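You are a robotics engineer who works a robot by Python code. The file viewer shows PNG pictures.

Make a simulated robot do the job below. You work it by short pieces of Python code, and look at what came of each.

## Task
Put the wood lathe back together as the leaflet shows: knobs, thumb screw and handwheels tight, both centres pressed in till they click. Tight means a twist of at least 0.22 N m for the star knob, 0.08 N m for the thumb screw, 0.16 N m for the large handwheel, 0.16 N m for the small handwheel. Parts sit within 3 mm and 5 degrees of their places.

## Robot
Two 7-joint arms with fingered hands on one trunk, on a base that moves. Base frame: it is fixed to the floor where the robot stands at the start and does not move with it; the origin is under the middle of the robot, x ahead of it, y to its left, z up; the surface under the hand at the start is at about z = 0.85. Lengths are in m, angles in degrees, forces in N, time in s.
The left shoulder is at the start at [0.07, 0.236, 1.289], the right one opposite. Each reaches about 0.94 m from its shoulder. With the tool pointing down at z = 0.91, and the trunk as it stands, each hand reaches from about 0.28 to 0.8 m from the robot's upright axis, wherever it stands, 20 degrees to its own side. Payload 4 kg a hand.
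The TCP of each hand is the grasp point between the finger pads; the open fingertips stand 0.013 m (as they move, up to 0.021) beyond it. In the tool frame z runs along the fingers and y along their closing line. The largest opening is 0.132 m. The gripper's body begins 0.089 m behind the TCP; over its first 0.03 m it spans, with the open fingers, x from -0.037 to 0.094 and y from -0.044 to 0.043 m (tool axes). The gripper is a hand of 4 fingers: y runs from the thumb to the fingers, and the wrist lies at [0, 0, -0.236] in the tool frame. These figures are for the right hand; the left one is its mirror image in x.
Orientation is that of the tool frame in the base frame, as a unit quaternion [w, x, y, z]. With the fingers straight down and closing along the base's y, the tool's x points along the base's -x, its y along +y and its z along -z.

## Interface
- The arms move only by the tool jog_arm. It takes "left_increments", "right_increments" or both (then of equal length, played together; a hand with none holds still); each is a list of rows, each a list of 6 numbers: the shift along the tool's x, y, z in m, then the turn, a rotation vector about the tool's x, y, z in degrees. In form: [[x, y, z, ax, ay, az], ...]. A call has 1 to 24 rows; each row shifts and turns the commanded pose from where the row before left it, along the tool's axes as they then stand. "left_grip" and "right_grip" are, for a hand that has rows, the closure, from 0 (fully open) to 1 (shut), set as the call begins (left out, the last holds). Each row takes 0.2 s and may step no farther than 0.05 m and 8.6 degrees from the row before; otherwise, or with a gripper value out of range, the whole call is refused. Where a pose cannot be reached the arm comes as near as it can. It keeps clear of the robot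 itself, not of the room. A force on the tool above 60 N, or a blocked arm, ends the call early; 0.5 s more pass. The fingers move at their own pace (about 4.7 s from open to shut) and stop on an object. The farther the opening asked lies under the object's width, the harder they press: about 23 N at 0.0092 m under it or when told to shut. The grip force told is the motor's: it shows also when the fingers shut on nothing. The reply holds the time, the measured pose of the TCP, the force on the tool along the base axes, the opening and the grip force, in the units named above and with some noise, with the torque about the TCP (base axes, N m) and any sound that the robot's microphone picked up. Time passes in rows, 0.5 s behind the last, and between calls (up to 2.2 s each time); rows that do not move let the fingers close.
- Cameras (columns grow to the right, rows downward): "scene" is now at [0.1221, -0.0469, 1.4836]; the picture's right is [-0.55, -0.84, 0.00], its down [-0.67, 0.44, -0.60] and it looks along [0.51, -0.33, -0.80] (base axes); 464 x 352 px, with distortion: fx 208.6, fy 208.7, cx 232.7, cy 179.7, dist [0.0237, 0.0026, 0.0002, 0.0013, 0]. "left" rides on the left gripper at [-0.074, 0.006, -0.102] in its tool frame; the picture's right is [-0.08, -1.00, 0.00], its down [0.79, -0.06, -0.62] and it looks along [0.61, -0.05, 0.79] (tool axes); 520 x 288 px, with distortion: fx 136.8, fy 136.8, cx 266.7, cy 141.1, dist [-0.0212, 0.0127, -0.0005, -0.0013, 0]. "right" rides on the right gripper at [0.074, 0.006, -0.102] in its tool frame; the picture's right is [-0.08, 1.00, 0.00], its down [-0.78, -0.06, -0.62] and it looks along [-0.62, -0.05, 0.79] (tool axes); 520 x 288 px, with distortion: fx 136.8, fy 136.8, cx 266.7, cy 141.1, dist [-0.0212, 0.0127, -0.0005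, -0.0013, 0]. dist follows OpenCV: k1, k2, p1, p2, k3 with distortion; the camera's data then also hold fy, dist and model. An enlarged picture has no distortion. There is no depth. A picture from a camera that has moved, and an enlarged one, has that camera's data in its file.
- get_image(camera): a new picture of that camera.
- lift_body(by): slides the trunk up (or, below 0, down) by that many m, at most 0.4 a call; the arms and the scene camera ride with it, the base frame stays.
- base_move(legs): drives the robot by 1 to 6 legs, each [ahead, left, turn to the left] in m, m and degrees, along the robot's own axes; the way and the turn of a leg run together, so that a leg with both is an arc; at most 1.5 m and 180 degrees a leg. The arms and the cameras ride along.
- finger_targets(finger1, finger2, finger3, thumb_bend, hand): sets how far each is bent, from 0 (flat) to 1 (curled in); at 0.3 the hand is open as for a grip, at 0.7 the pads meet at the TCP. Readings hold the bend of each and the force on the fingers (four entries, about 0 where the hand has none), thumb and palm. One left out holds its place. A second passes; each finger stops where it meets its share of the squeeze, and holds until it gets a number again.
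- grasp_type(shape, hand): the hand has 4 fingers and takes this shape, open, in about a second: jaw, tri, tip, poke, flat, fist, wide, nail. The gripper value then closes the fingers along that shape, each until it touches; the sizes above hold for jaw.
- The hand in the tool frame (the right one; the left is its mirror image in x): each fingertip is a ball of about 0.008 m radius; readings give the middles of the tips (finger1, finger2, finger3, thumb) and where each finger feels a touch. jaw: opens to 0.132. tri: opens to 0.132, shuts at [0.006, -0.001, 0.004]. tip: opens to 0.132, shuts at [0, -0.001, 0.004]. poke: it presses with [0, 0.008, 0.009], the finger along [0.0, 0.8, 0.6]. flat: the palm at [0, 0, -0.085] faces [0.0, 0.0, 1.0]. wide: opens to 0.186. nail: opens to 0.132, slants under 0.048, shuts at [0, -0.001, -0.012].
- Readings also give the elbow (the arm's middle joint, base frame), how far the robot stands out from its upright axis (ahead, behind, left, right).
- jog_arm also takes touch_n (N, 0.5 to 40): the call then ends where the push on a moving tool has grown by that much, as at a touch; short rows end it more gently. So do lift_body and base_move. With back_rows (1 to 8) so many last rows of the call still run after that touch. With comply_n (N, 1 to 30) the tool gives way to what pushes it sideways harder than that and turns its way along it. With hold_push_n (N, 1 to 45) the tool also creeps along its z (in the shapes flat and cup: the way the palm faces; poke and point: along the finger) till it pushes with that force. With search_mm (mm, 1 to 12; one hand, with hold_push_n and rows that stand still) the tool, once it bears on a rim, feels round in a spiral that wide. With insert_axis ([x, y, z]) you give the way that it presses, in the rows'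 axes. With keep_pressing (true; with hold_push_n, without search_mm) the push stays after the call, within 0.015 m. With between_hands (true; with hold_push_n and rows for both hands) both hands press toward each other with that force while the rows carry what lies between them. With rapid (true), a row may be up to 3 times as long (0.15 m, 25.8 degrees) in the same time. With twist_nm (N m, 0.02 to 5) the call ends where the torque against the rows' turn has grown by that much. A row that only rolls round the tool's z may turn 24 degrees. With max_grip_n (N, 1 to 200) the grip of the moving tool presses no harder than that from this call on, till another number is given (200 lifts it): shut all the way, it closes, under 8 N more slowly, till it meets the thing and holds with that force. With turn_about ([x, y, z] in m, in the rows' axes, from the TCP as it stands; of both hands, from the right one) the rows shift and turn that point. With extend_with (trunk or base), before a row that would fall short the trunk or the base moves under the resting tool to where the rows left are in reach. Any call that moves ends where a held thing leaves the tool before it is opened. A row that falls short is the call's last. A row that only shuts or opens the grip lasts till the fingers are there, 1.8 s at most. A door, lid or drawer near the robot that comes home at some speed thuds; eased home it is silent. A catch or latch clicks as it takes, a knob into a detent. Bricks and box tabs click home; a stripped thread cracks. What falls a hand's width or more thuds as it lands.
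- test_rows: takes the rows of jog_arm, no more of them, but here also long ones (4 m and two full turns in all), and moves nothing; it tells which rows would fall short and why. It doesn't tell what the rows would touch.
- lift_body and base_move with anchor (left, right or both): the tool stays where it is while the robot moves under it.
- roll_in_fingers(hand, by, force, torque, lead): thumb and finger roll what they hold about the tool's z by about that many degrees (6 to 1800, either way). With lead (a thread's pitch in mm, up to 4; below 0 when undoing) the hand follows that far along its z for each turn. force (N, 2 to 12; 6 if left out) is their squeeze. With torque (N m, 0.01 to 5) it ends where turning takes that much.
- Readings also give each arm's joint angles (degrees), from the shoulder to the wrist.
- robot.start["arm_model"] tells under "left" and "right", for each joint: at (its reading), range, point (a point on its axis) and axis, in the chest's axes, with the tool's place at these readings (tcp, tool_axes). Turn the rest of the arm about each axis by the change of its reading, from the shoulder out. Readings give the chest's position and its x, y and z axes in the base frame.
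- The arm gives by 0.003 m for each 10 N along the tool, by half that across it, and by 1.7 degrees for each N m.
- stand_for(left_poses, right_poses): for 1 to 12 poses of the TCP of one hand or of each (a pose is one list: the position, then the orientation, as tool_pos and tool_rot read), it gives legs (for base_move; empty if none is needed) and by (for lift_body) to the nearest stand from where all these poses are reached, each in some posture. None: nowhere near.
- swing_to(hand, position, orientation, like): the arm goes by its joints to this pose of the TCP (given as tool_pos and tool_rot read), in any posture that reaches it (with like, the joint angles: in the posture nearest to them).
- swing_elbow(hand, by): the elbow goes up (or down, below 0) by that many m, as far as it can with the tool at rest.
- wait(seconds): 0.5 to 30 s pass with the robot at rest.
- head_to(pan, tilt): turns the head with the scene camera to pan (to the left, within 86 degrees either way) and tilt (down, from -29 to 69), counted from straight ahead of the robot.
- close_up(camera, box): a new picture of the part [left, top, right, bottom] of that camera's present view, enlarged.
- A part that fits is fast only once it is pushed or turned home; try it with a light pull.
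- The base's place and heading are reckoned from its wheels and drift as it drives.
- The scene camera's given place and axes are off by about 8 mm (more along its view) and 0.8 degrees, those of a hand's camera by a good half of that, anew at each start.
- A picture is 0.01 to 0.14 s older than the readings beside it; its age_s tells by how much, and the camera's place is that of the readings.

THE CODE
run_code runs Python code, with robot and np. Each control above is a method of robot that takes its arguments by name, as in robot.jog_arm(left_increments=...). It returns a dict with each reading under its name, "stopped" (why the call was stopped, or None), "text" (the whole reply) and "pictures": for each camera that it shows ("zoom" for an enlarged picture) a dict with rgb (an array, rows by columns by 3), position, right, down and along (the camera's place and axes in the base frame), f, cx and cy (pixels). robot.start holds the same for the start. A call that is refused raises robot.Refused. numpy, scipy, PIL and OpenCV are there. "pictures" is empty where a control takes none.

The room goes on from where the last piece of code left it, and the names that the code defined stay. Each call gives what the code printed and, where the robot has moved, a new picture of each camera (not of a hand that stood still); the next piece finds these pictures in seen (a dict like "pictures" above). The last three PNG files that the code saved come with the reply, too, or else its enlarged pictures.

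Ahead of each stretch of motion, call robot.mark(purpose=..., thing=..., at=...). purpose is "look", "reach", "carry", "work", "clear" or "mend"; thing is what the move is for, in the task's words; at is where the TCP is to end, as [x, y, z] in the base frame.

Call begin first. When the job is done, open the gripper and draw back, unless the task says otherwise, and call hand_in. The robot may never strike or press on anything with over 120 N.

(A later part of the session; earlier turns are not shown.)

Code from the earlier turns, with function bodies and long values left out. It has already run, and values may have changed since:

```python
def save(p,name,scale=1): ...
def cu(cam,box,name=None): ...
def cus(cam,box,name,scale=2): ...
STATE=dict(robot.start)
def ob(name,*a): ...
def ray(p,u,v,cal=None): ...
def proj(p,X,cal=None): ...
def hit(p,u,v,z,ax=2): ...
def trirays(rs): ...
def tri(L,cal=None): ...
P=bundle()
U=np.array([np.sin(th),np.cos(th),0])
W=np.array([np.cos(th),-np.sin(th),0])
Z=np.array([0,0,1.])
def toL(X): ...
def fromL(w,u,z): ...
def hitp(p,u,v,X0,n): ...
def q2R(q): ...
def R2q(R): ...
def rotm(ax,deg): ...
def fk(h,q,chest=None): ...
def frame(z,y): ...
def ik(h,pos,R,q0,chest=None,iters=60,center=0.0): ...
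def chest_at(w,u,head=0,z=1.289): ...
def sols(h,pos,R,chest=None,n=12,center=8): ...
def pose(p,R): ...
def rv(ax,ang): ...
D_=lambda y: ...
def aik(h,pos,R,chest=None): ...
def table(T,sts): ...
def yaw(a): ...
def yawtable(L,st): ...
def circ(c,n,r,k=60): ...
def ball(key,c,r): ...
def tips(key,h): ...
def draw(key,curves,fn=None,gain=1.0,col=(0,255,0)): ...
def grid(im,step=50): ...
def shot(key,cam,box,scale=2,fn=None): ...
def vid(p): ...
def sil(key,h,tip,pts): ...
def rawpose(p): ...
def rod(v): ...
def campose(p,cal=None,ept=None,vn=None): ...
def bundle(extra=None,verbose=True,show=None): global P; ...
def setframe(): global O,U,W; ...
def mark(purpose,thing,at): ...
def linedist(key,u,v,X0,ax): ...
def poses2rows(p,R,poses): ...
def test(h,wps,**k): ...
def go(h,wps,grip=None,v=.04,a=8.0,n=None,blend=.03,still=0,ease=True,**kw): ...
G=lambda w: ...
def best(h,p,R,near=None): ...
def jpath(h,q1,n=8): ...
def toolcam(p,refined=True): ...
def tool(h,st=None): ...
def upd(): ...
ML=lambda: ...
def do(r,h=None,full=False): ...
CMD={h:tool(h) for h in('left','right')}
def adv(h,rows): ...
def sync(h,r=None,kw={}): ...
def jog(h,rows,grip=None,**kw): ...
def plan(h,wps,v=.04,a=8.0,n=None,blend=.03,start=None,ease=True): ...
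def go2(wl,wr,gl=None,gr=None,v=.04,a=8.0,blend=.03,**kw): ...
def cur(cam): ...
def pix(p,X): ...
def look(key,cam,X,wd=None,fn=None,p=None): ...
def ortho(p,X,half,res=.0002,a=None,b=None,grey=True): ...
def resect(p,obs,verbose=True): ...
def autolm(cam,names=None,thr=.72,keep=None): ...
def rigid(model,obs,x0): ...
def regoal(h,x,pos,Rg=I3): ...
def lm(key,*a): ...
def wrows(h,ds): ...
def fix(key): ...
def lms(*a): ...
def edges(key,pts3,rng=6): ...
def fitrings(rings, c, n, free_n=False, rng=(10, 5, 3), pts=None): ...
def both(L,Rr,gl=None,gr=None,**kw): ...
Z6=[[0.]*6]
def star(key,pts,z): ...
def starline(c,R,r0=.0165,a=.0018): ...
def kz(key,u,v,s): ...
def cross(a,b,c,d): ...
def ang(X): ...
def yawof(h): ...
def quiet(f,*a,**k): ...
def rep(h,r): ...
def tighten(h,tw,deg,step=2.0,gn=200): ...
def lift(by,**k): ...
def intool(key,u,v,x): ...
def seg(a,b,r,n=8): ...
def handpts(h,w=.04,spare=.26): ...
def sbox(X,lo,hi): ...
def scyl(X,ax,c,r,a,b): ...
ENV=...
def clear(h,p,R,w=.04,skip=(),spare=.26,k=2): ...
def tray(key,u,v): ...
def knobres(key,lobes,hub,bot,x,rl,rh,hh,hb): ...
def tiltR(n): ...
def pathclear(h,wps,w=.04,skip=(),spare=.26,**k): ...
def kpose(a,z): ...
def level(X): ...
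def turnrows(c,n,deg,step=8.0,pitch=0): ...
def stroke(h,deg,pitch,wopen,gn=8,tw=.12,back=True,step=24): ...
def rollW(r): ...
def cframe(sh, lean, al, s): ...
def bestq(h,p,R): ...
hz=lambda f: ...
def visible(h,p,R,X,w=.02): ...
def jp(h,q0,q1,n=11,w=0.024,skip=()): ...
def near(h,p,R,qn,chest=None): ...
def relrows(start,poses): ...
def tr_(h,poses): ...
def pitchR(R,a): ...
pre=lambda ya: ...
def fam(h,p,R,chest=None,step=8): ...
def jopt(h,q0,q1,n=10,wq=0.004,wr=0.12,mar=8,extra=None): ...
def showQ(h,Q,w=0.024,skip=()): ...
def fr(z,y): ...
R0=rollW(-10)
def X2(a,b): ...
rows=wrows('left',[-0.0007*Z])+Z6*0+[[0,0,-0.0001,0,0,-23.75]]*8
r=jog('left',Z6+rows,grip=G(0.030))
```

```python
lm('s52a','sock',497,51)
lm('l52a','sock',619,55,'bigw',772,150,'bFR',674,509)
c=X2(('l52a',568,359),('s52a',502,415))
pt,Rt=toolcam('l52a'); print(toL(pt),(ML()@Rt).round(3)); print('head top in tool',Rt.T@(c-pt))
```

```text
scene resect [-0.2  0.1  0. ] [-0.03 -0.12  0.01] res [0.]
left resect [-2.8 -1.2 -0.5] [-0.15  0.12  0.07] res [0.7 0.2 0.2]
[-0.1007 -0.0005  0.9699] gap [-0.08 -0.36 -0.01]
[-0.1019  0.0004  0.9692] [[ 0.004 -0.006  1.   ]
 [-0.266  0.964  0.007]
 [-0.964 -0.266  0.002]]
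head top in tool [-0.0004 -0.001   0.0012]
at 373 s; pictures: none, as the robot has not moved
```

```python
def stroke2(h,deg,pitch,wopen,gn=8,tw=.12,back=True,step=24,pre=None):
    n=int(np.ceil(deg/step)); m=int(np.ceil(deg/24))
    first=Z6 if pre is None else [list(pre)+[0,0,0]]+Z6*3
    r=quiet(jog,h,first+[[0,0,pitch*deg/360/n,0,0,deg/n]]*n,grip=1,max_grip_n=gn,twist_nm=tw); rep(h,r)
    if r['stopped'] or not back: return r
    r2=quiet(jog,h,Z6+[[0,0,0,0,0,-deg/m]]*m,grip=G(wopen))
    if r2['stopped']: rep(h,r2); return r2
    return r
for i in range(3):
    r=stroke2('left',190,0.001,0.030,pre=[-0.0003,-0.0006,0.0006] if i==0 else None)
    if r['stopped']: break
look('s53a','scene',fromL(-0.095,0,0.968),30)
look('l53a','left',fromL(-0.09,0,0.968),88)
print([proj('l53a',P[k]).round() for k in ['sock','bigw','bFR']],STATE['left_joint angles'])
```

```text
376.5 L [-0.0983 -0.0026  0.9704] Ftool [ 2.2 -1.8  0. ] Mz 0.011 w 0.021 [0.1, 7.1, 0.1, 0.1, 8.3, 0.1] q7 -78.5  []
382.5 L [-0.0975 -0.0013  0.9685] Ftool [ 1.7 -3.3  0.3] Mz 0.003 w 0.02 [0.0, 6.3, 0.0, 0.0, 8.8, 0.0] q7 -78.7  []
388.4 L [-0.0965 -0.0013  0.9693] Ftool [ 0.1 -1.  -0.2] Mz -0.053 w 0.0216 [0.0, 6.3, 0.1, 0.1, 6.7, 0.0] q7 -78.7  []
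[array([592.,  26.]), array([760., 118.]), array([650., 500.])] [-23.8, -5.7, -50.4, 88.5, 49.0, 24.8, 100.9]
at 392 s; pictures: scene, left, s53a.png, l53a.png
```

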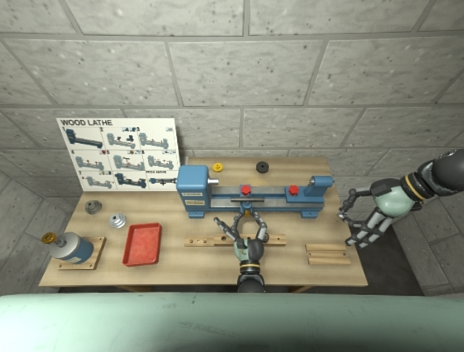

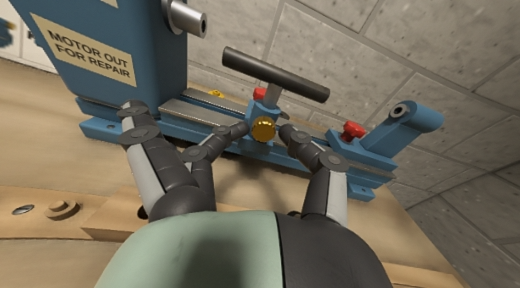

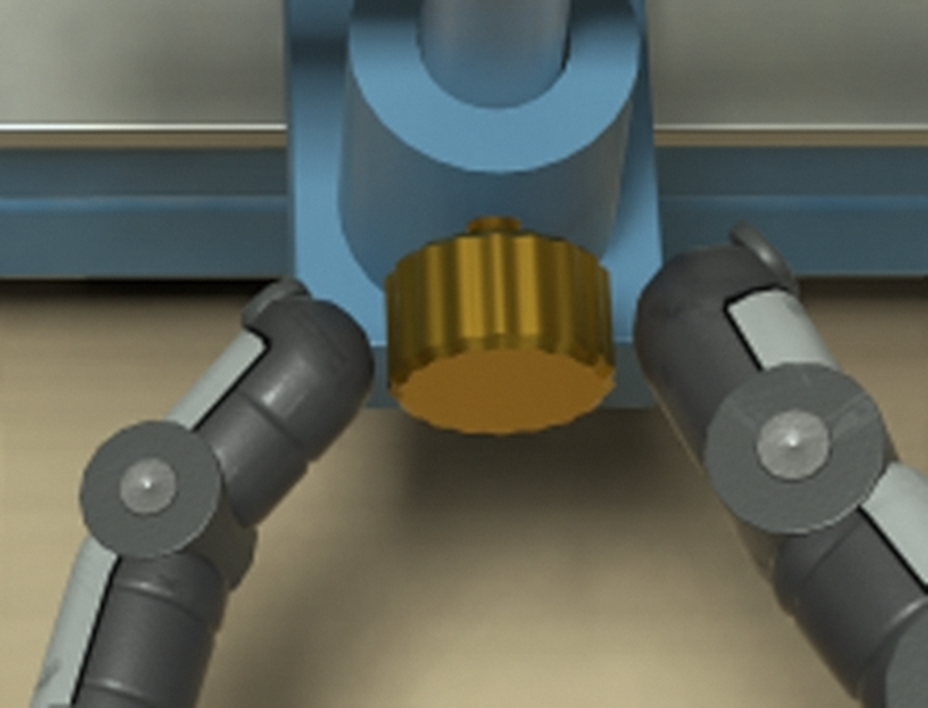

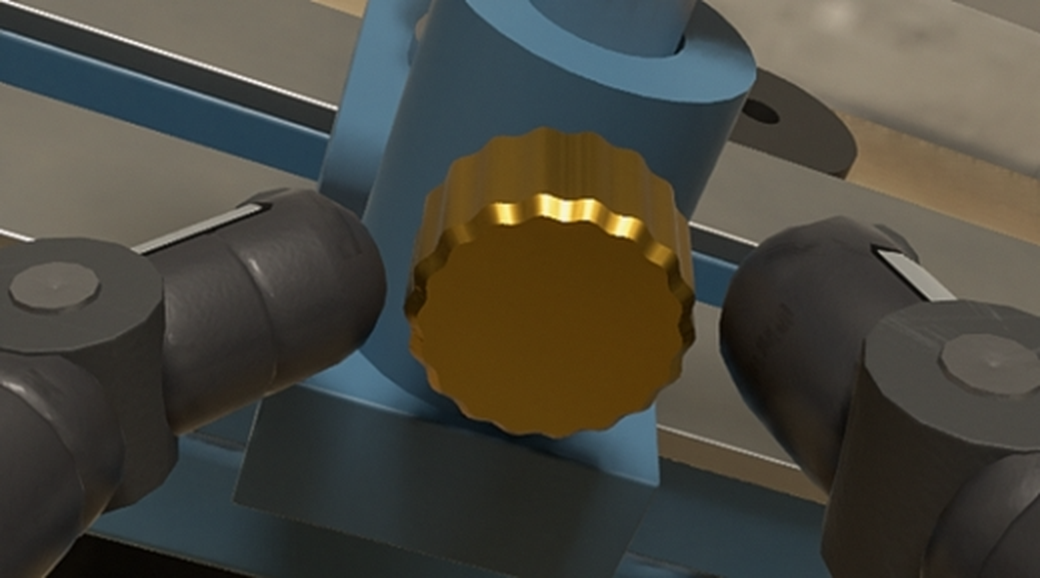

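```python
for i in range(4):
    r=stroke2('left',190,0.0009,0.030,step=24 if i<3 else 19)
    if r['stopped']: break
look('s54a','scene',fromL(-0.095,0,0.968),30)
look('l54a','left',fromL(-0.09,0,0.968),88)
print([proj('l54a',P[k]).round() for k in ['sock','bigw','bFR']],STATE['left_joint angles'])
```

```text
394.4 L [-0.0961 -0.0009  0.9696] Ftool [ 3.1 -2.5  0.8] Mz 0.012 w 0.02 [0.0, 7.1, 0.0, 0.0, 9.1, 0.0] q7 -78.1  []
400.4 L [-0.0961 -0.0007  0.969 ] Ftool [ 1.7 -1.1 -0.6] Mz -0.029 w 0.0207 [0.0, 6.7, 0.0, 0.0, 7.6, 0.0] q7 -78.5  []
406.4 L [-0.0938 -0.0001  0.9689] Ftool [ 3.7 -0.8 -0.2] Mz -0.018 w 0.0206 [0.0, 6.9, 0.0, 0.0, 7.7, 0.0] q7 -78.3  []
412.9 L [-0.0946 -0.0029  0.9679] Ftool [-0.5 -0.5 -0.2] Mz -0.023 w 0.0205 [0.0, 5.6, 0.1, 0.0, 6.1, 0.0] q7 -78.5  []
[array([587.,  21.]), array([755., 121.]), array([647., 499.])] [-23.8, -6.1, -49.4, 87.9, 47.9, 25.4, 100.8]
at 416 s; pictures: scene, s54a.png, l54a.png
```

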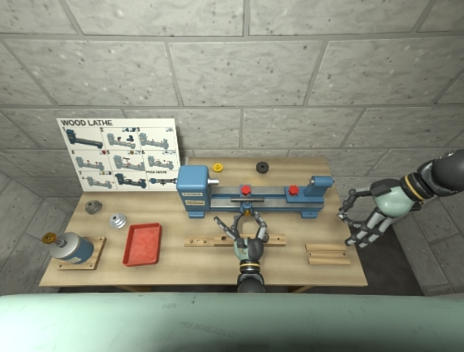

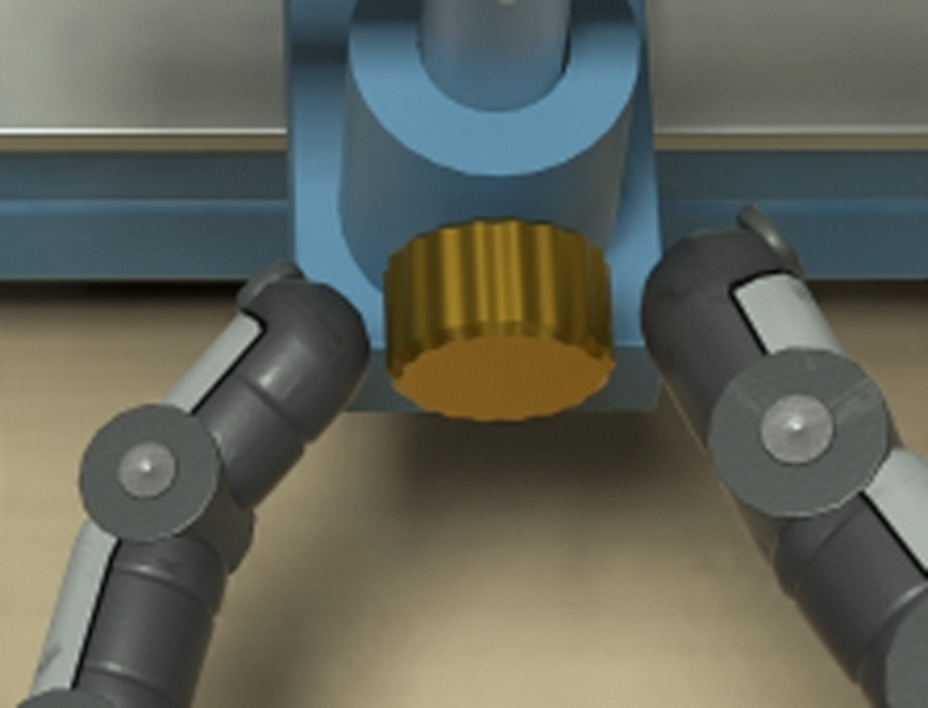

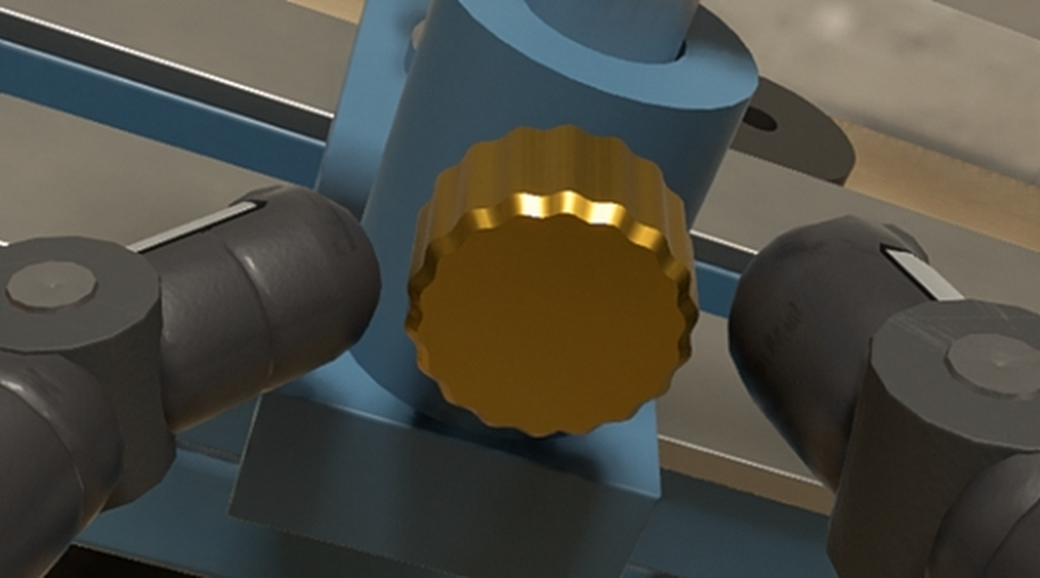

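```python
for i in range(2):
    r=stroke2('left',190,0.0008,0.030,step=10,gn=12,tw=0.11)
    if r['stopped']: break
print(r['text'][-600:])
look('s55a','scene',fromL(-0.095,0,0.968),30)
look('l55a','left',fromL(-0.09,0,0.968),88)
```

```text
418.0 L [-0.0946 -0.0021  0.9687] Ftool [-0.3  0.7  0.1] Mz -0.064 w 0.0192 [0.0, 11.9, 0.1, 0.1, 10.4, 0.0] q7 82.9 stopped in row 4 (left hand): the torque grew by the amount asked; the []
], -, [-0.002, -0.0106, 0.005]]
right_joint angles: [93.3, 89.1, -102.3, 126.0, -64.1, 19.0, -51.6]
right_elbow: [0.0767, -0.8172, 1.4046]
left joints allow a turn about the tool's z of: [270.0, -10.0]
trunk travel left (down, up): [-0.892, 0.048]
robot x, y, heading: [0.0279, -0.225, -5.9]
stands out: [0.434, 0.288, 0.298, 0.656]
chest position: [0.0336, -0.2261, 1.4122]
chest axes: [[0.9949, -0.101, -0.0013], [0.101, 0.9949, 0.002], [0.0011, -0.0021, 1.0]]
head pan, tilt: [0.1, 56.0]
stopped in row 4 (left hand): the torque grew by the amount asked; the commanded pose is now the measured one
at 418 s; pictures: scene, left, s55a.png, l55a.png
```

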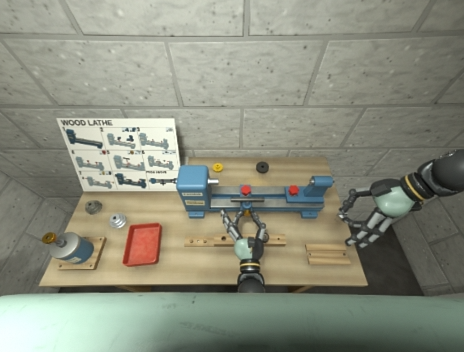

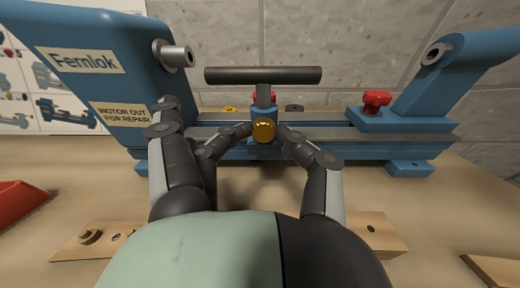

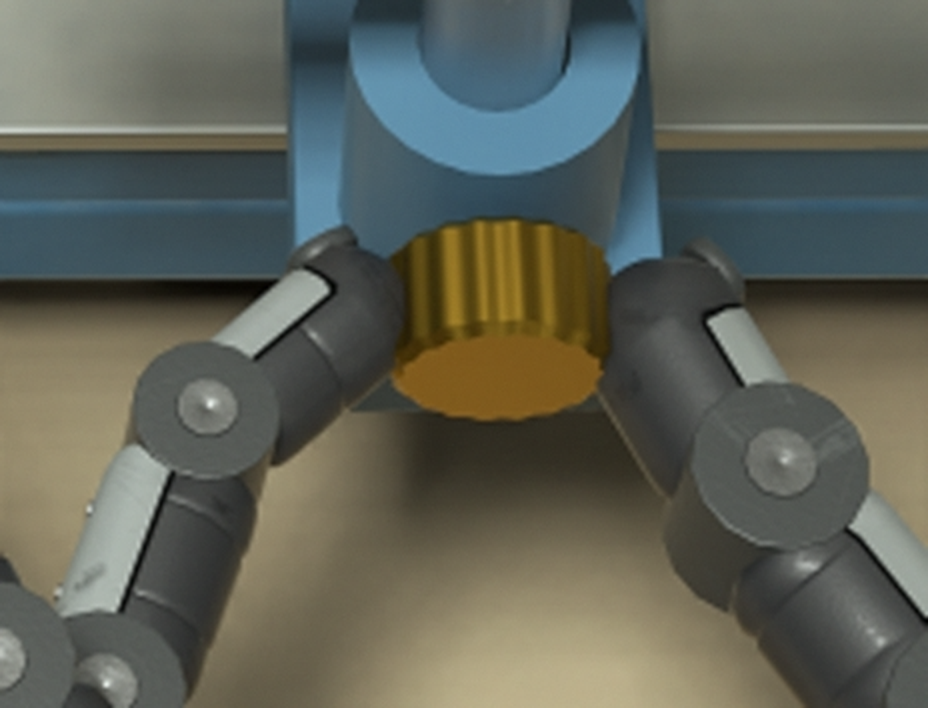

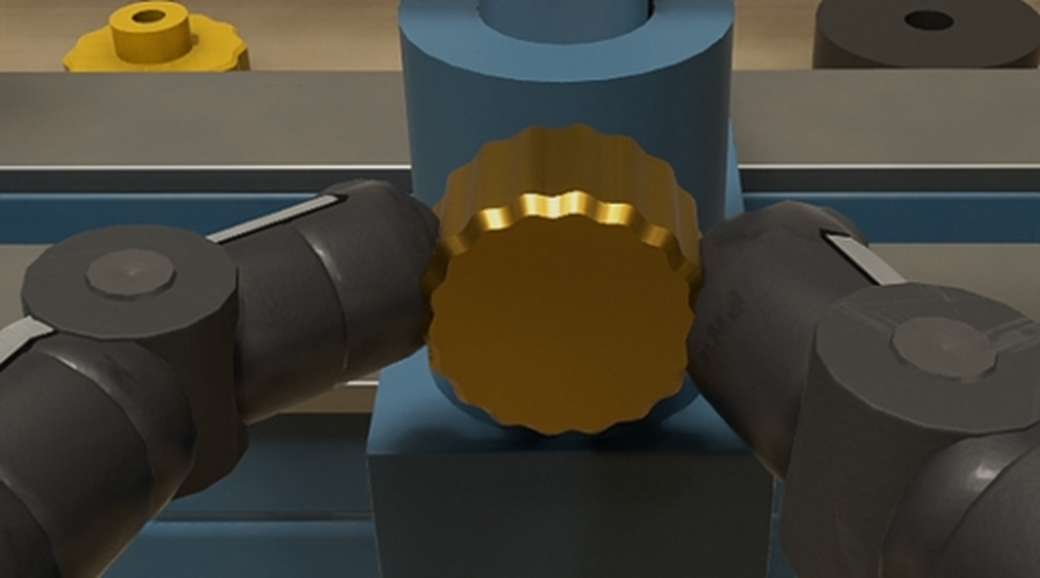

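```python
r=tighten('left',0.11,24,step=2.0,gn=20)
print([l for l in r['text'].split('\n') if 'moment' in l or 'sound' in l or 'torque' in l])
look('l56a','left',fromL(-0.09,0,0.968),88)
ms=[]
for i in range(8):
    rr=robot.get_image(camera='left')
    if 'left_moment' in rr: ms.append(np.array(rr['left_moment'])@W)
print(np.round(ms,3))
```

```text
t 419.7 stopped: stopped in row 6 (left hand): the torque grew by the amount asked; the commanded pose is now the measured one ['left_touch: [-, [0.0001, 0.0116, 0.0049], -, [0.0007, -0.0124, 0.0032]]', 'right_touch: [-, [-0.0017, 0.0095, 0.0056], -, [-0.0015, -0.0099, 0.0052]]', "left joints allow a turn about the tool's z of: [260.0, -20.0]", 'stopped in row 6 (left hand): the torque grew by the amount asked; the commanded pose is now the measured one']
  left L [-0.0934 -0.0023  0.9687] z [ 1.     0.011 -0.003] y [-0.011  0.992  0.127] F [ 0.   0.  -0.3] M [-0.21 -0.    0.04] w 0.0192 g 20.3 [0.0, 18.6, 0.0, 0.1, 18.7, 0.1] q [-21  -4 -53  87  53  23  81]
419.7 L [-0.0934 -0.0023  0.9687] Ftool [ 0.3 -0.   0. ] Mz -0.211 w 0.0192 [0.0, 18.6, 0.0, 0.1, 18.7, 0.1] q7 80.6 stopped in row 6 (left hand): the torque grew by the amount asked; the []
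['left_moment: [-0.21, 0.02, 0.04]', 'right_moment: [-0.04, 0.01, 0.01]', 'stopped in row 6 (left hand): the torque grew by the amount asked; the commanded pose is now the measured one']
[]
at 420 s; pictures: scene, l56a.png
```

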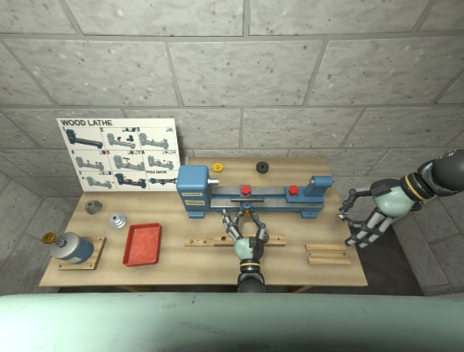

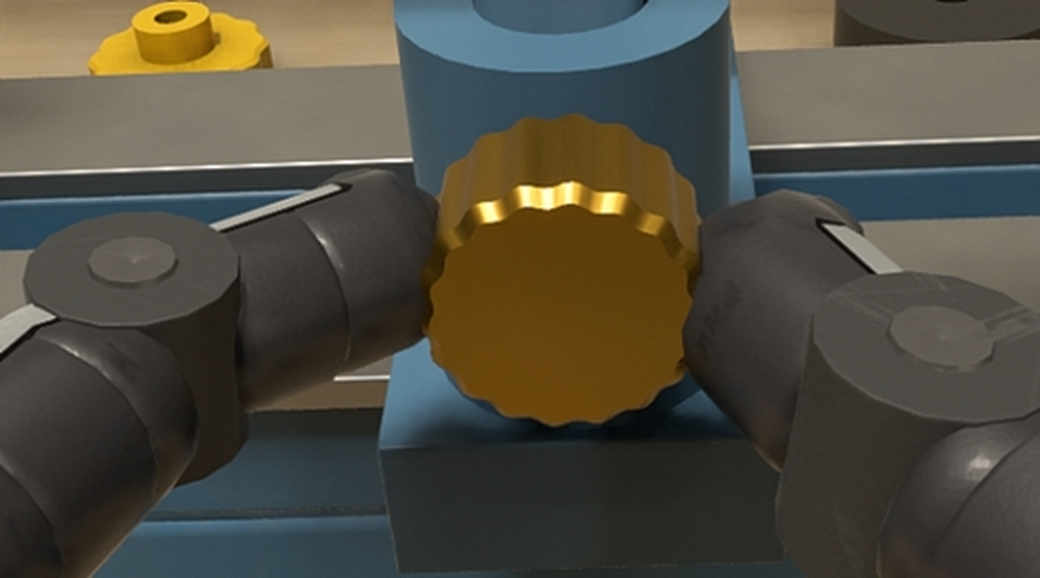

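```python
print(toL(CMD['right'][0]),(ML()@CMD['right'][1]).round(2)); print((ML()@cframe(U,-Z,30,1)).round(2))
```

```text
[-0.15 -0.26  1.09] [[ 0.   -1.   -0.  ]
 [-0.87 -0.    0.5 ]
 [-0.5   0.   -0.87]]
[[-0.    1.    0.  ]
 [ 0.5  -0.    0.87]
 [ 0.87  0.   -0.5 ]]
at 420 s; pictures: none, as the robot has not moved
```

```python
ENV['rest']=lambda X:scyl(X,1,(-.063,1.015),.008,-.056,.055)
ENV['tscrew']=lambda X:scyl(X,0,(-.0007,.969),.0123,-.097,-.085)
Ri=cframe(U,-Z,30,1); PREr=fromL(0.0,0.04,1.031)
Rm0=cframe(U,-Z,45,1)
for sg in [1,-1]:
    Rm=Rm0@rotm([0,0,1],sg*90)
    wr=[(fromL(-0.07,-0.10,1.11),Rm),(fromL(0,0.02,1.05),Ri),(PREr,Ri)]
    print(sg,(ML()@Rm[:,1]).round(2)); pathclear('right',wr,0.02); print(tr_('right',wr+[(fromL(0,0.085,1.031),Ri)])[:200])
print(clear('right',fromL(0,0.083,1.031),Ri,0.02,k=4))
fam('right',fromL(0,0.083,1.031),Ri,step=15)
```

```text
1 [ 0.   -0.71 -0.71]
least clearance (19, 'rest') row 25 of 25
right hand would fall short: row 2, 3, 4 (row 2: joint 3, 7 at its end (1 is at the shoulder); short by 0.044 m and 28.0 degrees; another posture of the arm reaches the last pose; with extend_with the
-1 [0.   0.71 0.71]
least clearance (19, 'rest') row 25 of 25
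every row is in reach
[(1, 'spindle'), (19, 'rest'), (32, 'head'), (61, 'knob1')]
   0 [  96.   24. -147.   94.   23.   20.  170.]
   11 [  89.   32. -131.   95.    7.   21.  161.]
   19 [  80.   36. -116.   95.   -7.   21.  153.]
   26 [  70.   39. -101.   95.  -20.   20.  145.]
   33 [ 61.  39. -85.  94. -32.  18. 138.]
   40 [ 51.  37. -69.  92. -44.  14. 131.]
   28 [ 42.  32. -54.  90. -56.   8. 125.]
   16 [ 34.  26. -39.  88. -68.   1. 118.]
   4 [ 29.  17. -24.  85. -80.  -9. 113.]
at 420 s; pictures: scene
```

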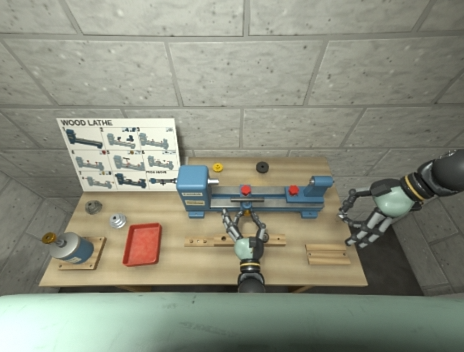

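```python
Rm=Rm0@rotm([0,0,1],-90)
wr=[(fromL(-0.07,-0.10,1.11),Rm),(fromL(0,0.02,1.05),Ri),(PREr,Ri)]
RR,_=plan('right',wr,a=8.55,n=24); print(np.linalg.norm(np.array(RR)[:,3:],axis=1).max())
pl,Rl_=CMD['left']
LL=Z6*5+plan('left',[(fromL(-0.14,0.0,0.975),rollW(5))],n=6)[0]
mark('carry','drive centre',fromL(0,0.08,1.031))
r=both(LL,RR,gl=G(0.043),rapid=bool(np.linalg.norm(np.array(RR)[:,3:],axis=1).max()>8.59))
look('s57a','scene',fromL(0,0.075,1.025),30)
look('l57a','left',fromL(0,0.075,1.025),88)
look('r57a','right',fromL(0,0.075,1.025),88)
```

```text
8.16734596234867
t 424.9 stopped: None ['right_touch: [-, [-0.0025, 0.0087, 0.0062], -, [-0.0029, -0.0105, 0.0053]]', "left joints allow a turn about the tool's z of: [260.0, 0.0]", "right joints allow a turn about the tool's z of: [40.0, -330.0]"]
  left L [-0.1415  0.0002  0.9742] z [ 1.    -0.001 -0.004] y [0.002 0.995 0.097] F [-0.2 -0.1  0.2] M [-0.03 -0.01  0.  ] w 0.0438 g 0.1 [0.0, 0.1, 0.1, 0.0, 0.1, 0.0] q [-27  -2 -56  91  55  26  81]
  right L [0.0007 0.0417 1.0359] z [-0.003  0.87  -0.492] y [1.    0.006 0.006] F [-0.4 -0.6 -1.4] M [0.01 0.05 0.01] w 0.0139 g 22.8 [0.1, 18.5, 0.1, 0.1, 18.6, 0.0] q [ 62  44 -87  96 -31  22 137]
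at 425 s; pictures: scene, right, left, s57a.png, l57a.png, r57a.png
```

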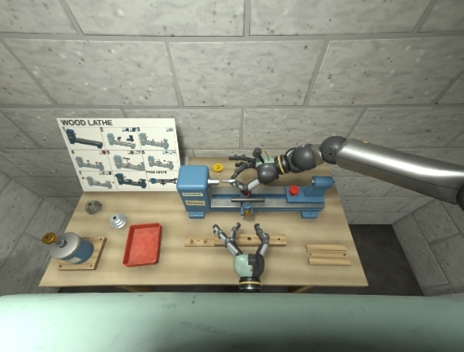

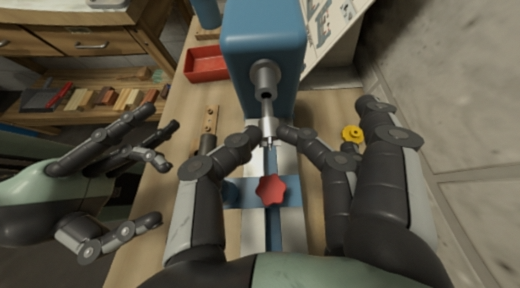

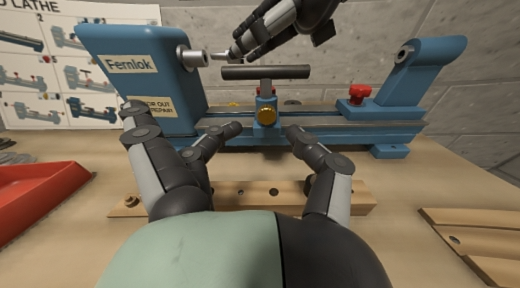

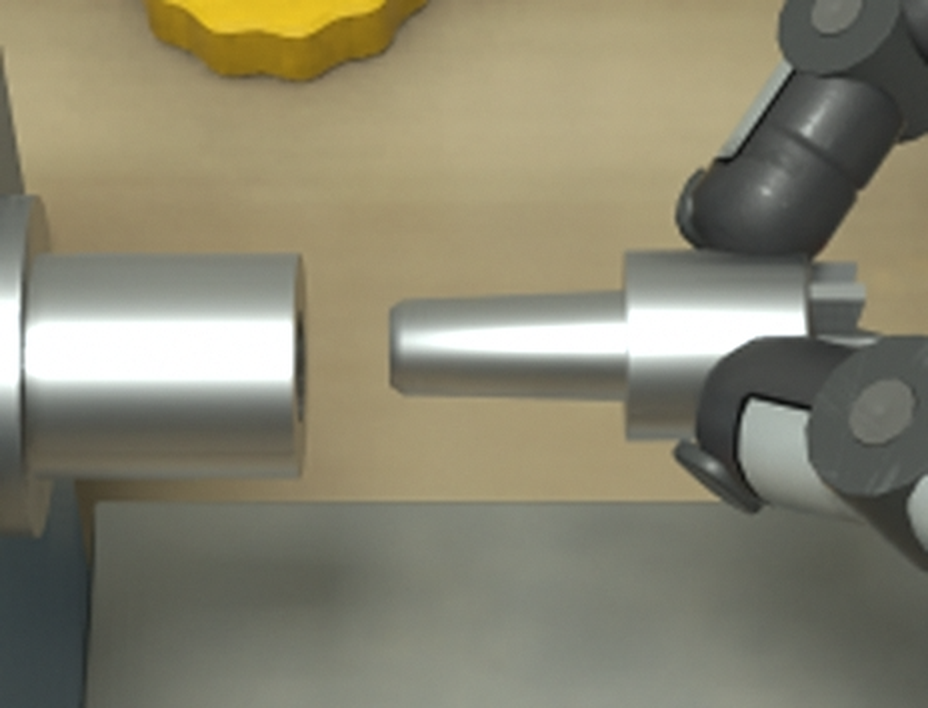

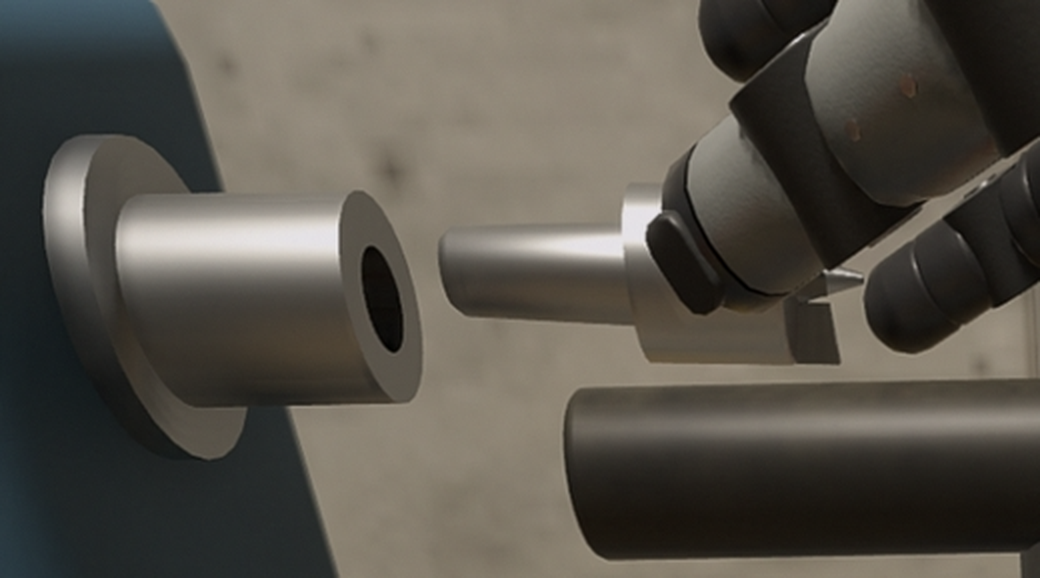

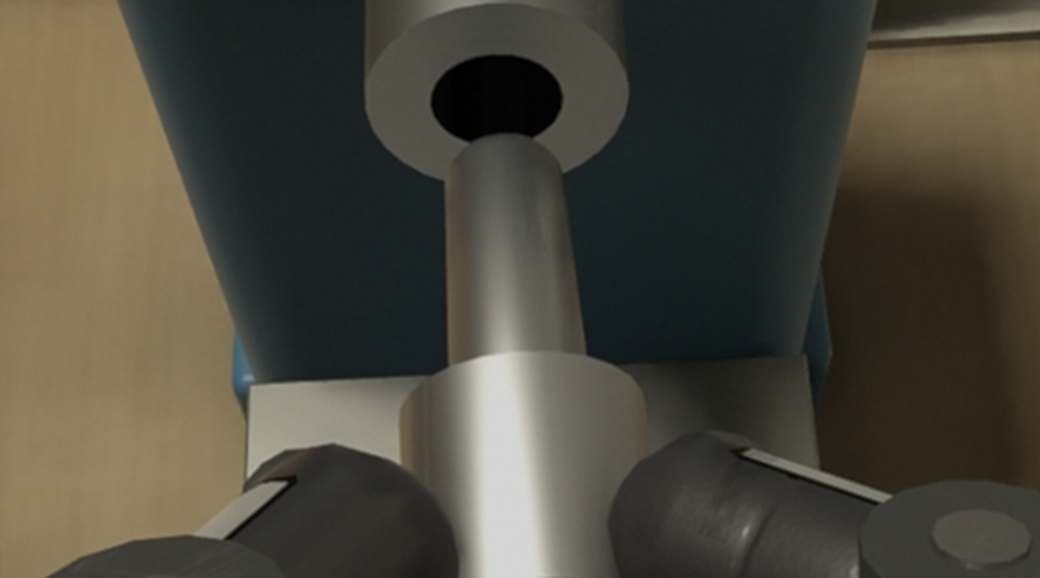

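```python
lm('s57a','spin',300,366); lm('l57a','spin',382,298); lm('r57a','spin',497,100,'wayFL',250,384)
a=X2(('l57a',452,272),('s57a',392,347))
b=X2(('l57a',637,274.5),('s57a',627,346))
c=X2(('l57a',863,280),('s57a',905,343))
s2=X2(('l57a',165,300.5),('s57a',40,364))
print(ML()@(a-c)/np.linalg.norm(a-c), ML()@(a-b)/np.linalg.norm(a-b), ML()@(s2-P['spin'])/np.linalg.norm(s2-P['spin']))
print(toL(hit('r57a',505,185,a[2])),toL(hit('r57a',524,415,b[2])))
print(toL(toolcam('r57a')[0]),toL(CMD['right'][0]))
```

```text
scene resect [-0.1  0.  -0. ] [-0.   -0.07  0.  ] res [0.]
left resect [-0.9  0.  -0.3] [ 0.02 -0.12 -0.05] res [0.1]
right resect [ 1.6  0.7 -0.1] [-0.11 -0.01  0.01] res [0.3 0.2]
[0.0006 0.086  1.0277] gap [ 0.01 -0.03  0.  ]
[0.0011 0.0605 1.0269] gap [-0.18  0.67 -0.1 ]
[0.0024 0.0298 1.0255] gap [-0.1   0.66 -0.08]
[-0.0004  0.1254  1.0254] gap [-0.53  0.98 -0.21]
[-0.0317  0.9987  0.0392] [-0.0182  0.9994  0.0308] [-0.0108  0.9998  0.0158]
[0.0002 0.0841 1.0277] [0.001  0.0604 1.0269]
[0.0022 0.0408 1.0356] [0.0007 0.0417 1.0359]
at 425 s; pictures: none, as the robot has not moved
```

```python
fix('r57a'); p,R=CMD['right']
n=np.array([-0.015,1,0.022])@ML(); n/=np.linalg.norm(n)
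Rc=rod(np.cross(n,U)); tip_t=R.T@(a-p)
def tippose(tipL): 
    R2=Rc@R; return (fromL(*tipL)-R2@tip_t,R2)
rows=plan('right',[tippose((-0.0001,0.091,1.0249))],n=2)[0]
R2=Rc@R
rows+=[list(R2.T@(0.004*U))+[0,0,0]]*6+[list(R2.T@(0.002*U))+[0,0,0]]*5
r=jog('right',rows,touch_n=6); rep('right',r)
print([l for l in r['text'].split('\n') if 'sound' in l or 'click' in l or 'heard' in l])
look('s58a','scene',fromL(0,0.085,1.025),30)
look('l58a','left',fromL(0,0.085,1.025),88)
look('r58a','right',fromL(0,0.085,1.025),88)
```

```text
right fixed at [0.0022 0.0408 1.0356]
t 428.3 stopped: stopped in row 13 (right hand): the force on the tool changed by as much as was asked; the commanded pose now lies on the row's line, as far along as the tool got ['right_touch: [-, [-0.0018, 0.009, 0.0059], -, [-0.0029, -0.0102, 0.0042]]', "right joints allow a turn about the tool's z of: [40.0, -340.0]", 'heard: snap', "stopped in row 13 (right hand): the force on the tool changed by as much as was asked; the commanded pose now lies on the row's line, as far along as the tool got"]
  right L [-0.0009  0.0771  1.0347] z [ 0.017  0.86  -0.511] y [ 1.    -0.016  0.008] F [ 3.2 -1.5  1.7] M [-0.01 -0.05 -0.02] w 0.0139 g 23.2 [0.1, 20.6, 0.0, 0.1, 17.9, 0.1] q [ 61  40 -86  97 -31  16 140]
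428.3 L [-0.0009  0.0771  1.0347] Ftool [ 0.7  3.2 -2.1] Mz -0.033 w 0.0139 [0.1, 20.6, 0.0, 0.1, 17.9, 0.1] q7 139.6 stopped in row 13 (right hand): the force on the tool changed by as mu ['heard: snap']
['heard: snap']
at 428 s; pictures: scene, right, s58a.png, l58a.png, r58a.png
```

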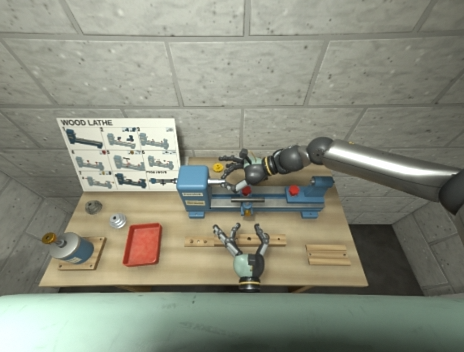

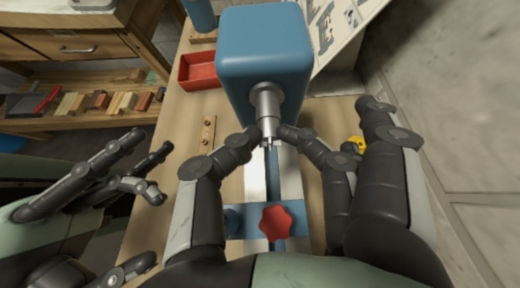

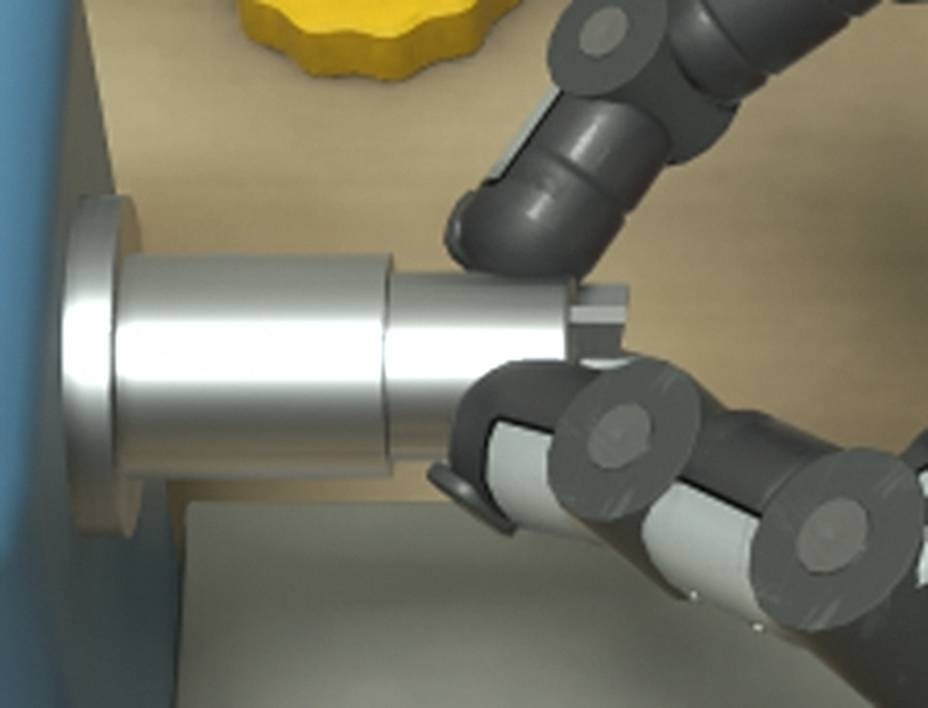

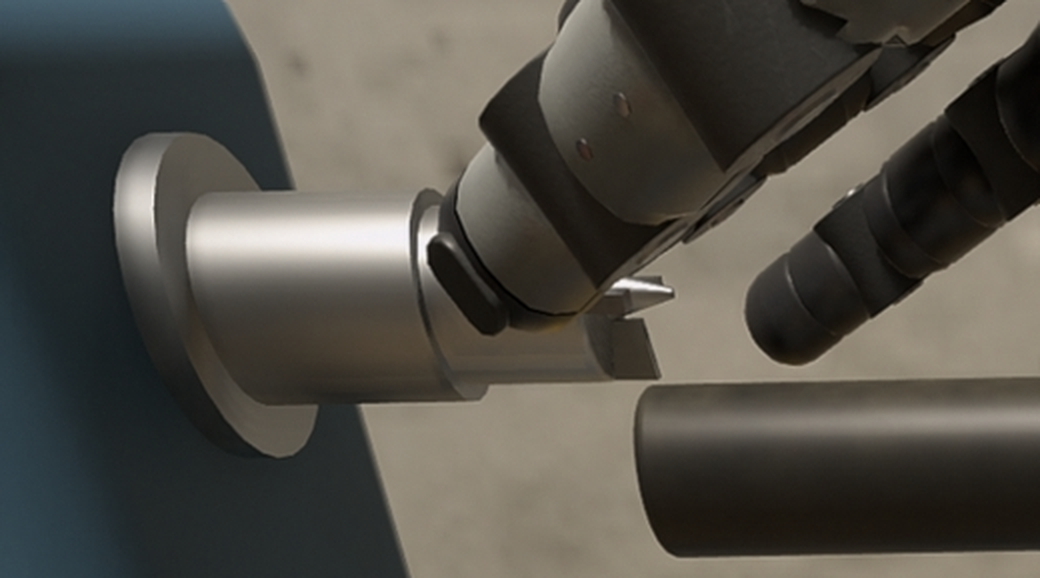

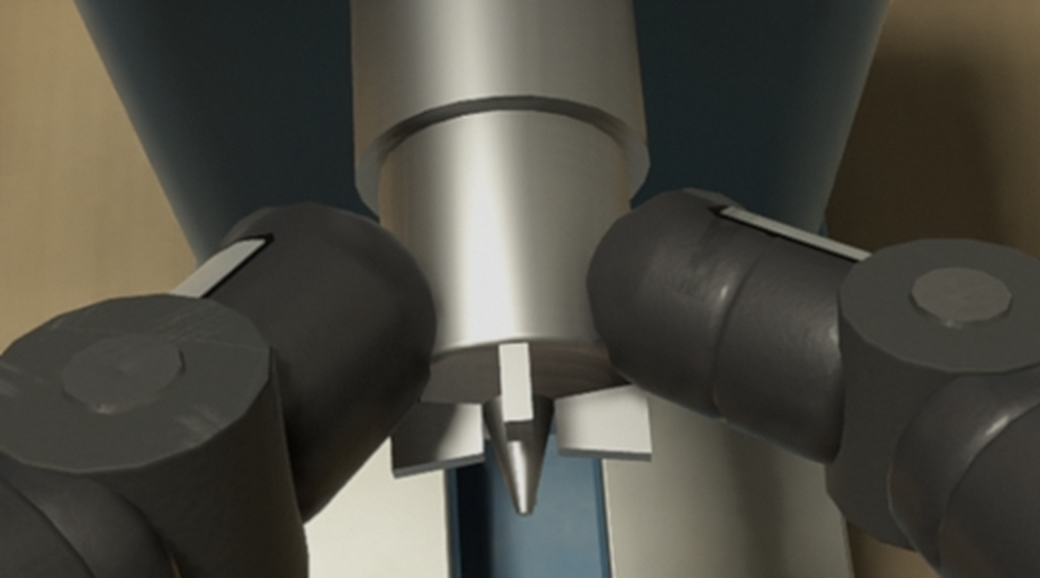

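```python
mark('work','drive centre',CMD['right'][0])
r=jog('right',wrows('right',[-0.0009*U]*3)+Z6*2,touch_n=4.5); rep('right',r)
print([l for l in r['text'].split('\n') if 'heard' in l])
look('s59a','scene',fromL(0,0.085,1.025),30)
```

```text
t 429.6 stopped: stopped in row 4 (right hand): the force on the tool changed by as much as was asked; the commanded pose now lies on the row's line, as far along as the tool got ['right_touch: [-, [-0.0023, 0.0088, 0.0062], -, [-0.0027, -0.0098, 0.0043]]', "right joints allow a turn about the tool's z of: [40.0, -340.0]", "stopped in row 4 (right hand): the force on the tool changed by as much as was asked; the commanded pose now lies on the row's line, as far along as the tool got"]
  right L [0.0001 0.0771 1.0337] z [ 0.019  0.862 -0.507] y [ 1.    -0.017  0.009] F [ 1.7  0.9 -0.5] M [-0.04  0.01  0.01] w 0.0134 g 23.1 [0.0, 19.2, 0.0, 0.0, 18.0, 0.0] q [ 61  41 -86  97 -31  16 140]
429.6 L [0.0001 0.0771 1.0337] Ftool [0.  1.7 1. ] Mz -0.001 w 0.0134 [0.0, 19.2, 0.0, 0.0, 18.0, 0.0] q7 139.6 stopped in row 4 (right hand): the force on the tool changed by as muc []
[]
at 430 s; pictures: scene, s59a.png
```

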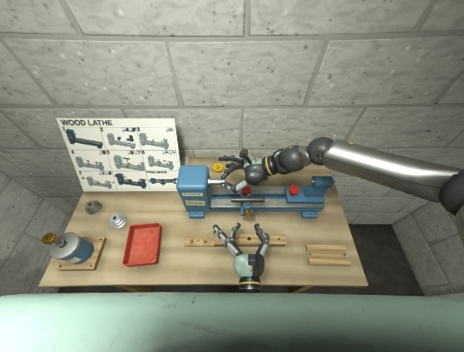

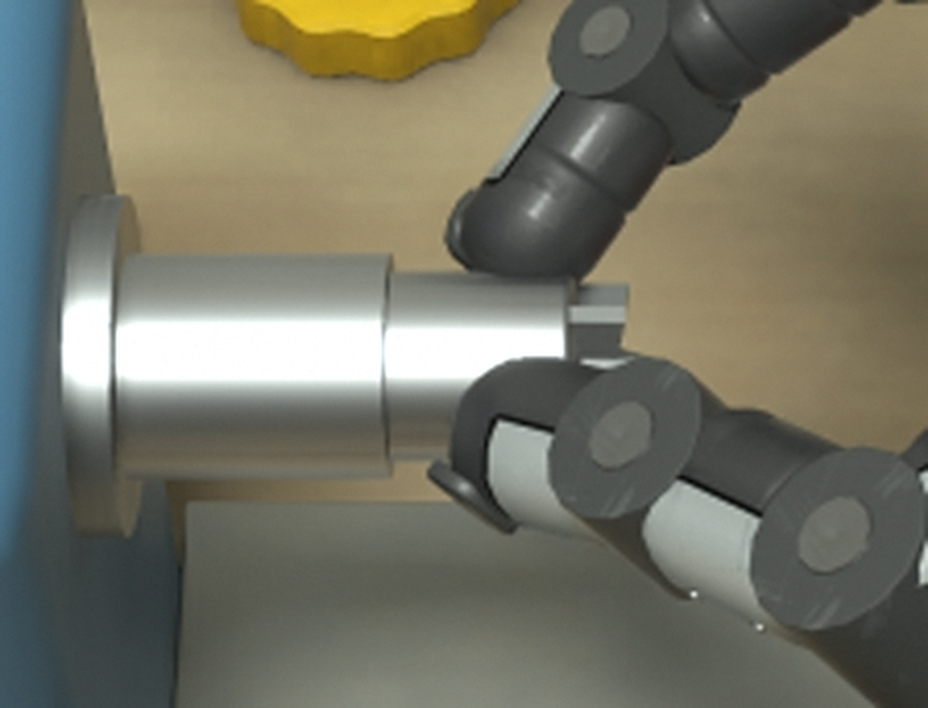

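```python
ENV['spur']=lambda X:scyl(X,1,(0,1.025),.01,.066,.096)
T=[('left','small',(0.187,0.116,0.872),yaw(225)),('left','big',(0.1817,-0.0858,0.87),yaw(225)),('right','big',(0.1817,-0.0858,0.87),yaw(135)),('right','small',(0.187,0.116,0.872),yaw(135)),
('left','plZ',(0,0.265,1.025),frame(-U,Z)),('left','pl-Z',(0,0.265,1.025),frame(-U,-Z)),('left','pre',(0,0.30,1.025),frame(-U,Z)),('right','plZ',(0,-0.305,1.025),frame(U,Z)),('right','pre',(0,-0.34,1.025),frame(U,Z))]
table(T,[(w,u,0,z) for w in(-0.46,-0.42,-0.38) for u in (0.01,) for z in (1.41,1.33,1.25,1.17,1.09)])
print(STATE['stands out'], robot.start['stands out'])
```

```text
                       lsmall   lbig   rbig rsmall   lplZ  lpl-Z   lpre   rplZ   rpre
(-0.46, 0.01, 0, 1.41)     21      -     21      -     36     36     30     25     19
(-0.46, 0.01, 0, 1.33)     22      -     23      -     42     40     36     30     24
(-0.46, 0.01, 0, 1.25)     21      0     21      -     44     43     39     34     27
(-0.46, 0.01, 0, 1.17)     19      -     19      -     43     42     40     35     28
(-0.46, 0.01, 0, 1.09)     16      -     17      -     39     39     41     36     29
(-0.42, 0.01, 0, 1.41)     26      0     26      -     40     39     33     28     22
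(-0.42, 0.01, 0, 1.33)     24      2     24      2     44     42     38     33     26
(-0.42, 0.01, 0, 1.25)     22      1     22      0     43     41     40     35     28
(-0.42, 0.01, 0, 1.17)     20      2     21      1     37     36     41     36     30
(-0.42, 0.01, 0, 1.09)     19      2     19      0     33     33     37     37     30
(-0.38, 0.01, 0, 1.41)     26      5     27      4     42     40     36     30     24
(-0.38, 0.01, 0, 1.33)     24      6     24      4     45     41     40     35     27
(-0.38, 0.01, 0, 1.25)     23      9     23      7     37     35     41     36     30
(-0.38, 0.01, 0, 1.17)     22     10     22      8     30     30     35     37     30
(-0.38, 0.01, 0, 1.09)     20      9     20      7     26     26     31     35     30
[0.6, 0.288, 0.302, 0.511] [0.585, 0.288, 0.303, 0.592]
at 430 s; pictures: none, as the robot has not moved
```

```python
T+=[('left','live',(0,-0.2,1.03),cframe(-U,-Z,30,-1))]
table(T,[(-0.517,0.04,0,z) for z in (1.41,1.3,1.2)]+[(w,u,hd,z) for w in(-0.47,-0.43,-0.39) for u,hd in ((0.03,-10),(0.05,-18),(0.07,-25)) for z in (1.40,1.3,1.2)])
```

```text
lsmall   lbig   rbig rsmall   lplZ  lpl-Z   lpre   rplZ   rpre  llive
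(-0.517, 0.04, 0, 1.41      -      -      -      -     35     35     30     13      2     32
(-0.517, 0.04, 0, 1.3)     14      -     19      -     44     42     38     22     16     30
(-0.517, 0.04, 0, 1.2)     13      -     14      -     47     46     42     26     20     20
(-0.47, 0.03, -10, 1.4     26      5      8      -     40     40     34     19     11     38
(-0.47, 0.03, -10, 1.3     22     10     11      -     45     44     40     26     20     25
(-0.47, 0.03, -10, 1.2     19      9     10      -     40     40     42     29     23     11
(-0.47, 0.05, -18, 1.4     27     16      -      -     43     43     37      8      -     38
(-0.47, 0.05, -18, 1.3     23     18      2      -     43     43     29     20     13     23
(-0.47, 0.05, -18, 1.2     19     18      2      -     35     35     39     24     18      9
(-0.47, 0.07, -25, 1.4     28     22      -      -     41     41     35      -      -     38
(-0.47, 0.07, -25, 1.3     22     21      -      -     32     32     20     11      -     22
(-0.47, 0.07, -25, 1.2     18     19      -      -     31     31     35     17     10      8
(-0.43, 0.03, -10, 1.4     27     11     14      -     43     43     37     23     17     38
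(-0.43, 0.03, -10, 1.3     23     14     18      -     42     42     40     28     23     23
(-0.43, 0.03, -10, 1.2     20     16     19      -     33     33     38     32     25     10
(-0.43, 0.05, -18, 1.4     27     19      5      -     44     44     39     16      8     37
(-0.43, 0.05, -18, 1.3     23     22      6      -     39     39     35     23     17     22
(-0.43, 0.05, -18, 1.2     19     21      7      -     29     29     33     26     21     10
(-0.43, 0.07, -25, 1.4     28     25      -      -     35     35     28      3      -     34
(-0.43, 0.07, -25, 1.3     23     23      -      -     34     34     24     17      9     21
(-0.43, 0.07, -25, 1.2     18     21      -      -     25     25     30     21     15     10
(-0.39, 0.03, -10, 1.4     27     14     21      -     44     44     39     26     20     35
(-0.39, 0.03, -10, 1.3     23     19     23      -     37     37     42     31     25     21
(-0.39, 0.03, -10, 1.2     21     20     22      -     28     28     32     34     26     11
(-0.39, 0.05, -18, 1.4     27     24     11      -     46     46     40     20     13     32
(-0.39, 0.05, -18, 1.3     23     23     14      -     34     34     37     26     20     20
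(-0.39, 0.05, -18, 1.2     19     22     16      -     24     24     28     28     22     11
(-0.39, 0.07, -25, 1.4     28     26      4      -     31     31     23     12      3     30
(-0.39, 0.07, -25, 1.3     22     24      3      -     31     31     26     20     14     19
(-0.39, 0.07, -25, 1.2     18     22      7      -     20     20     25     23     17     12
at 430 s; pictures: none, as the robot has not moved
```

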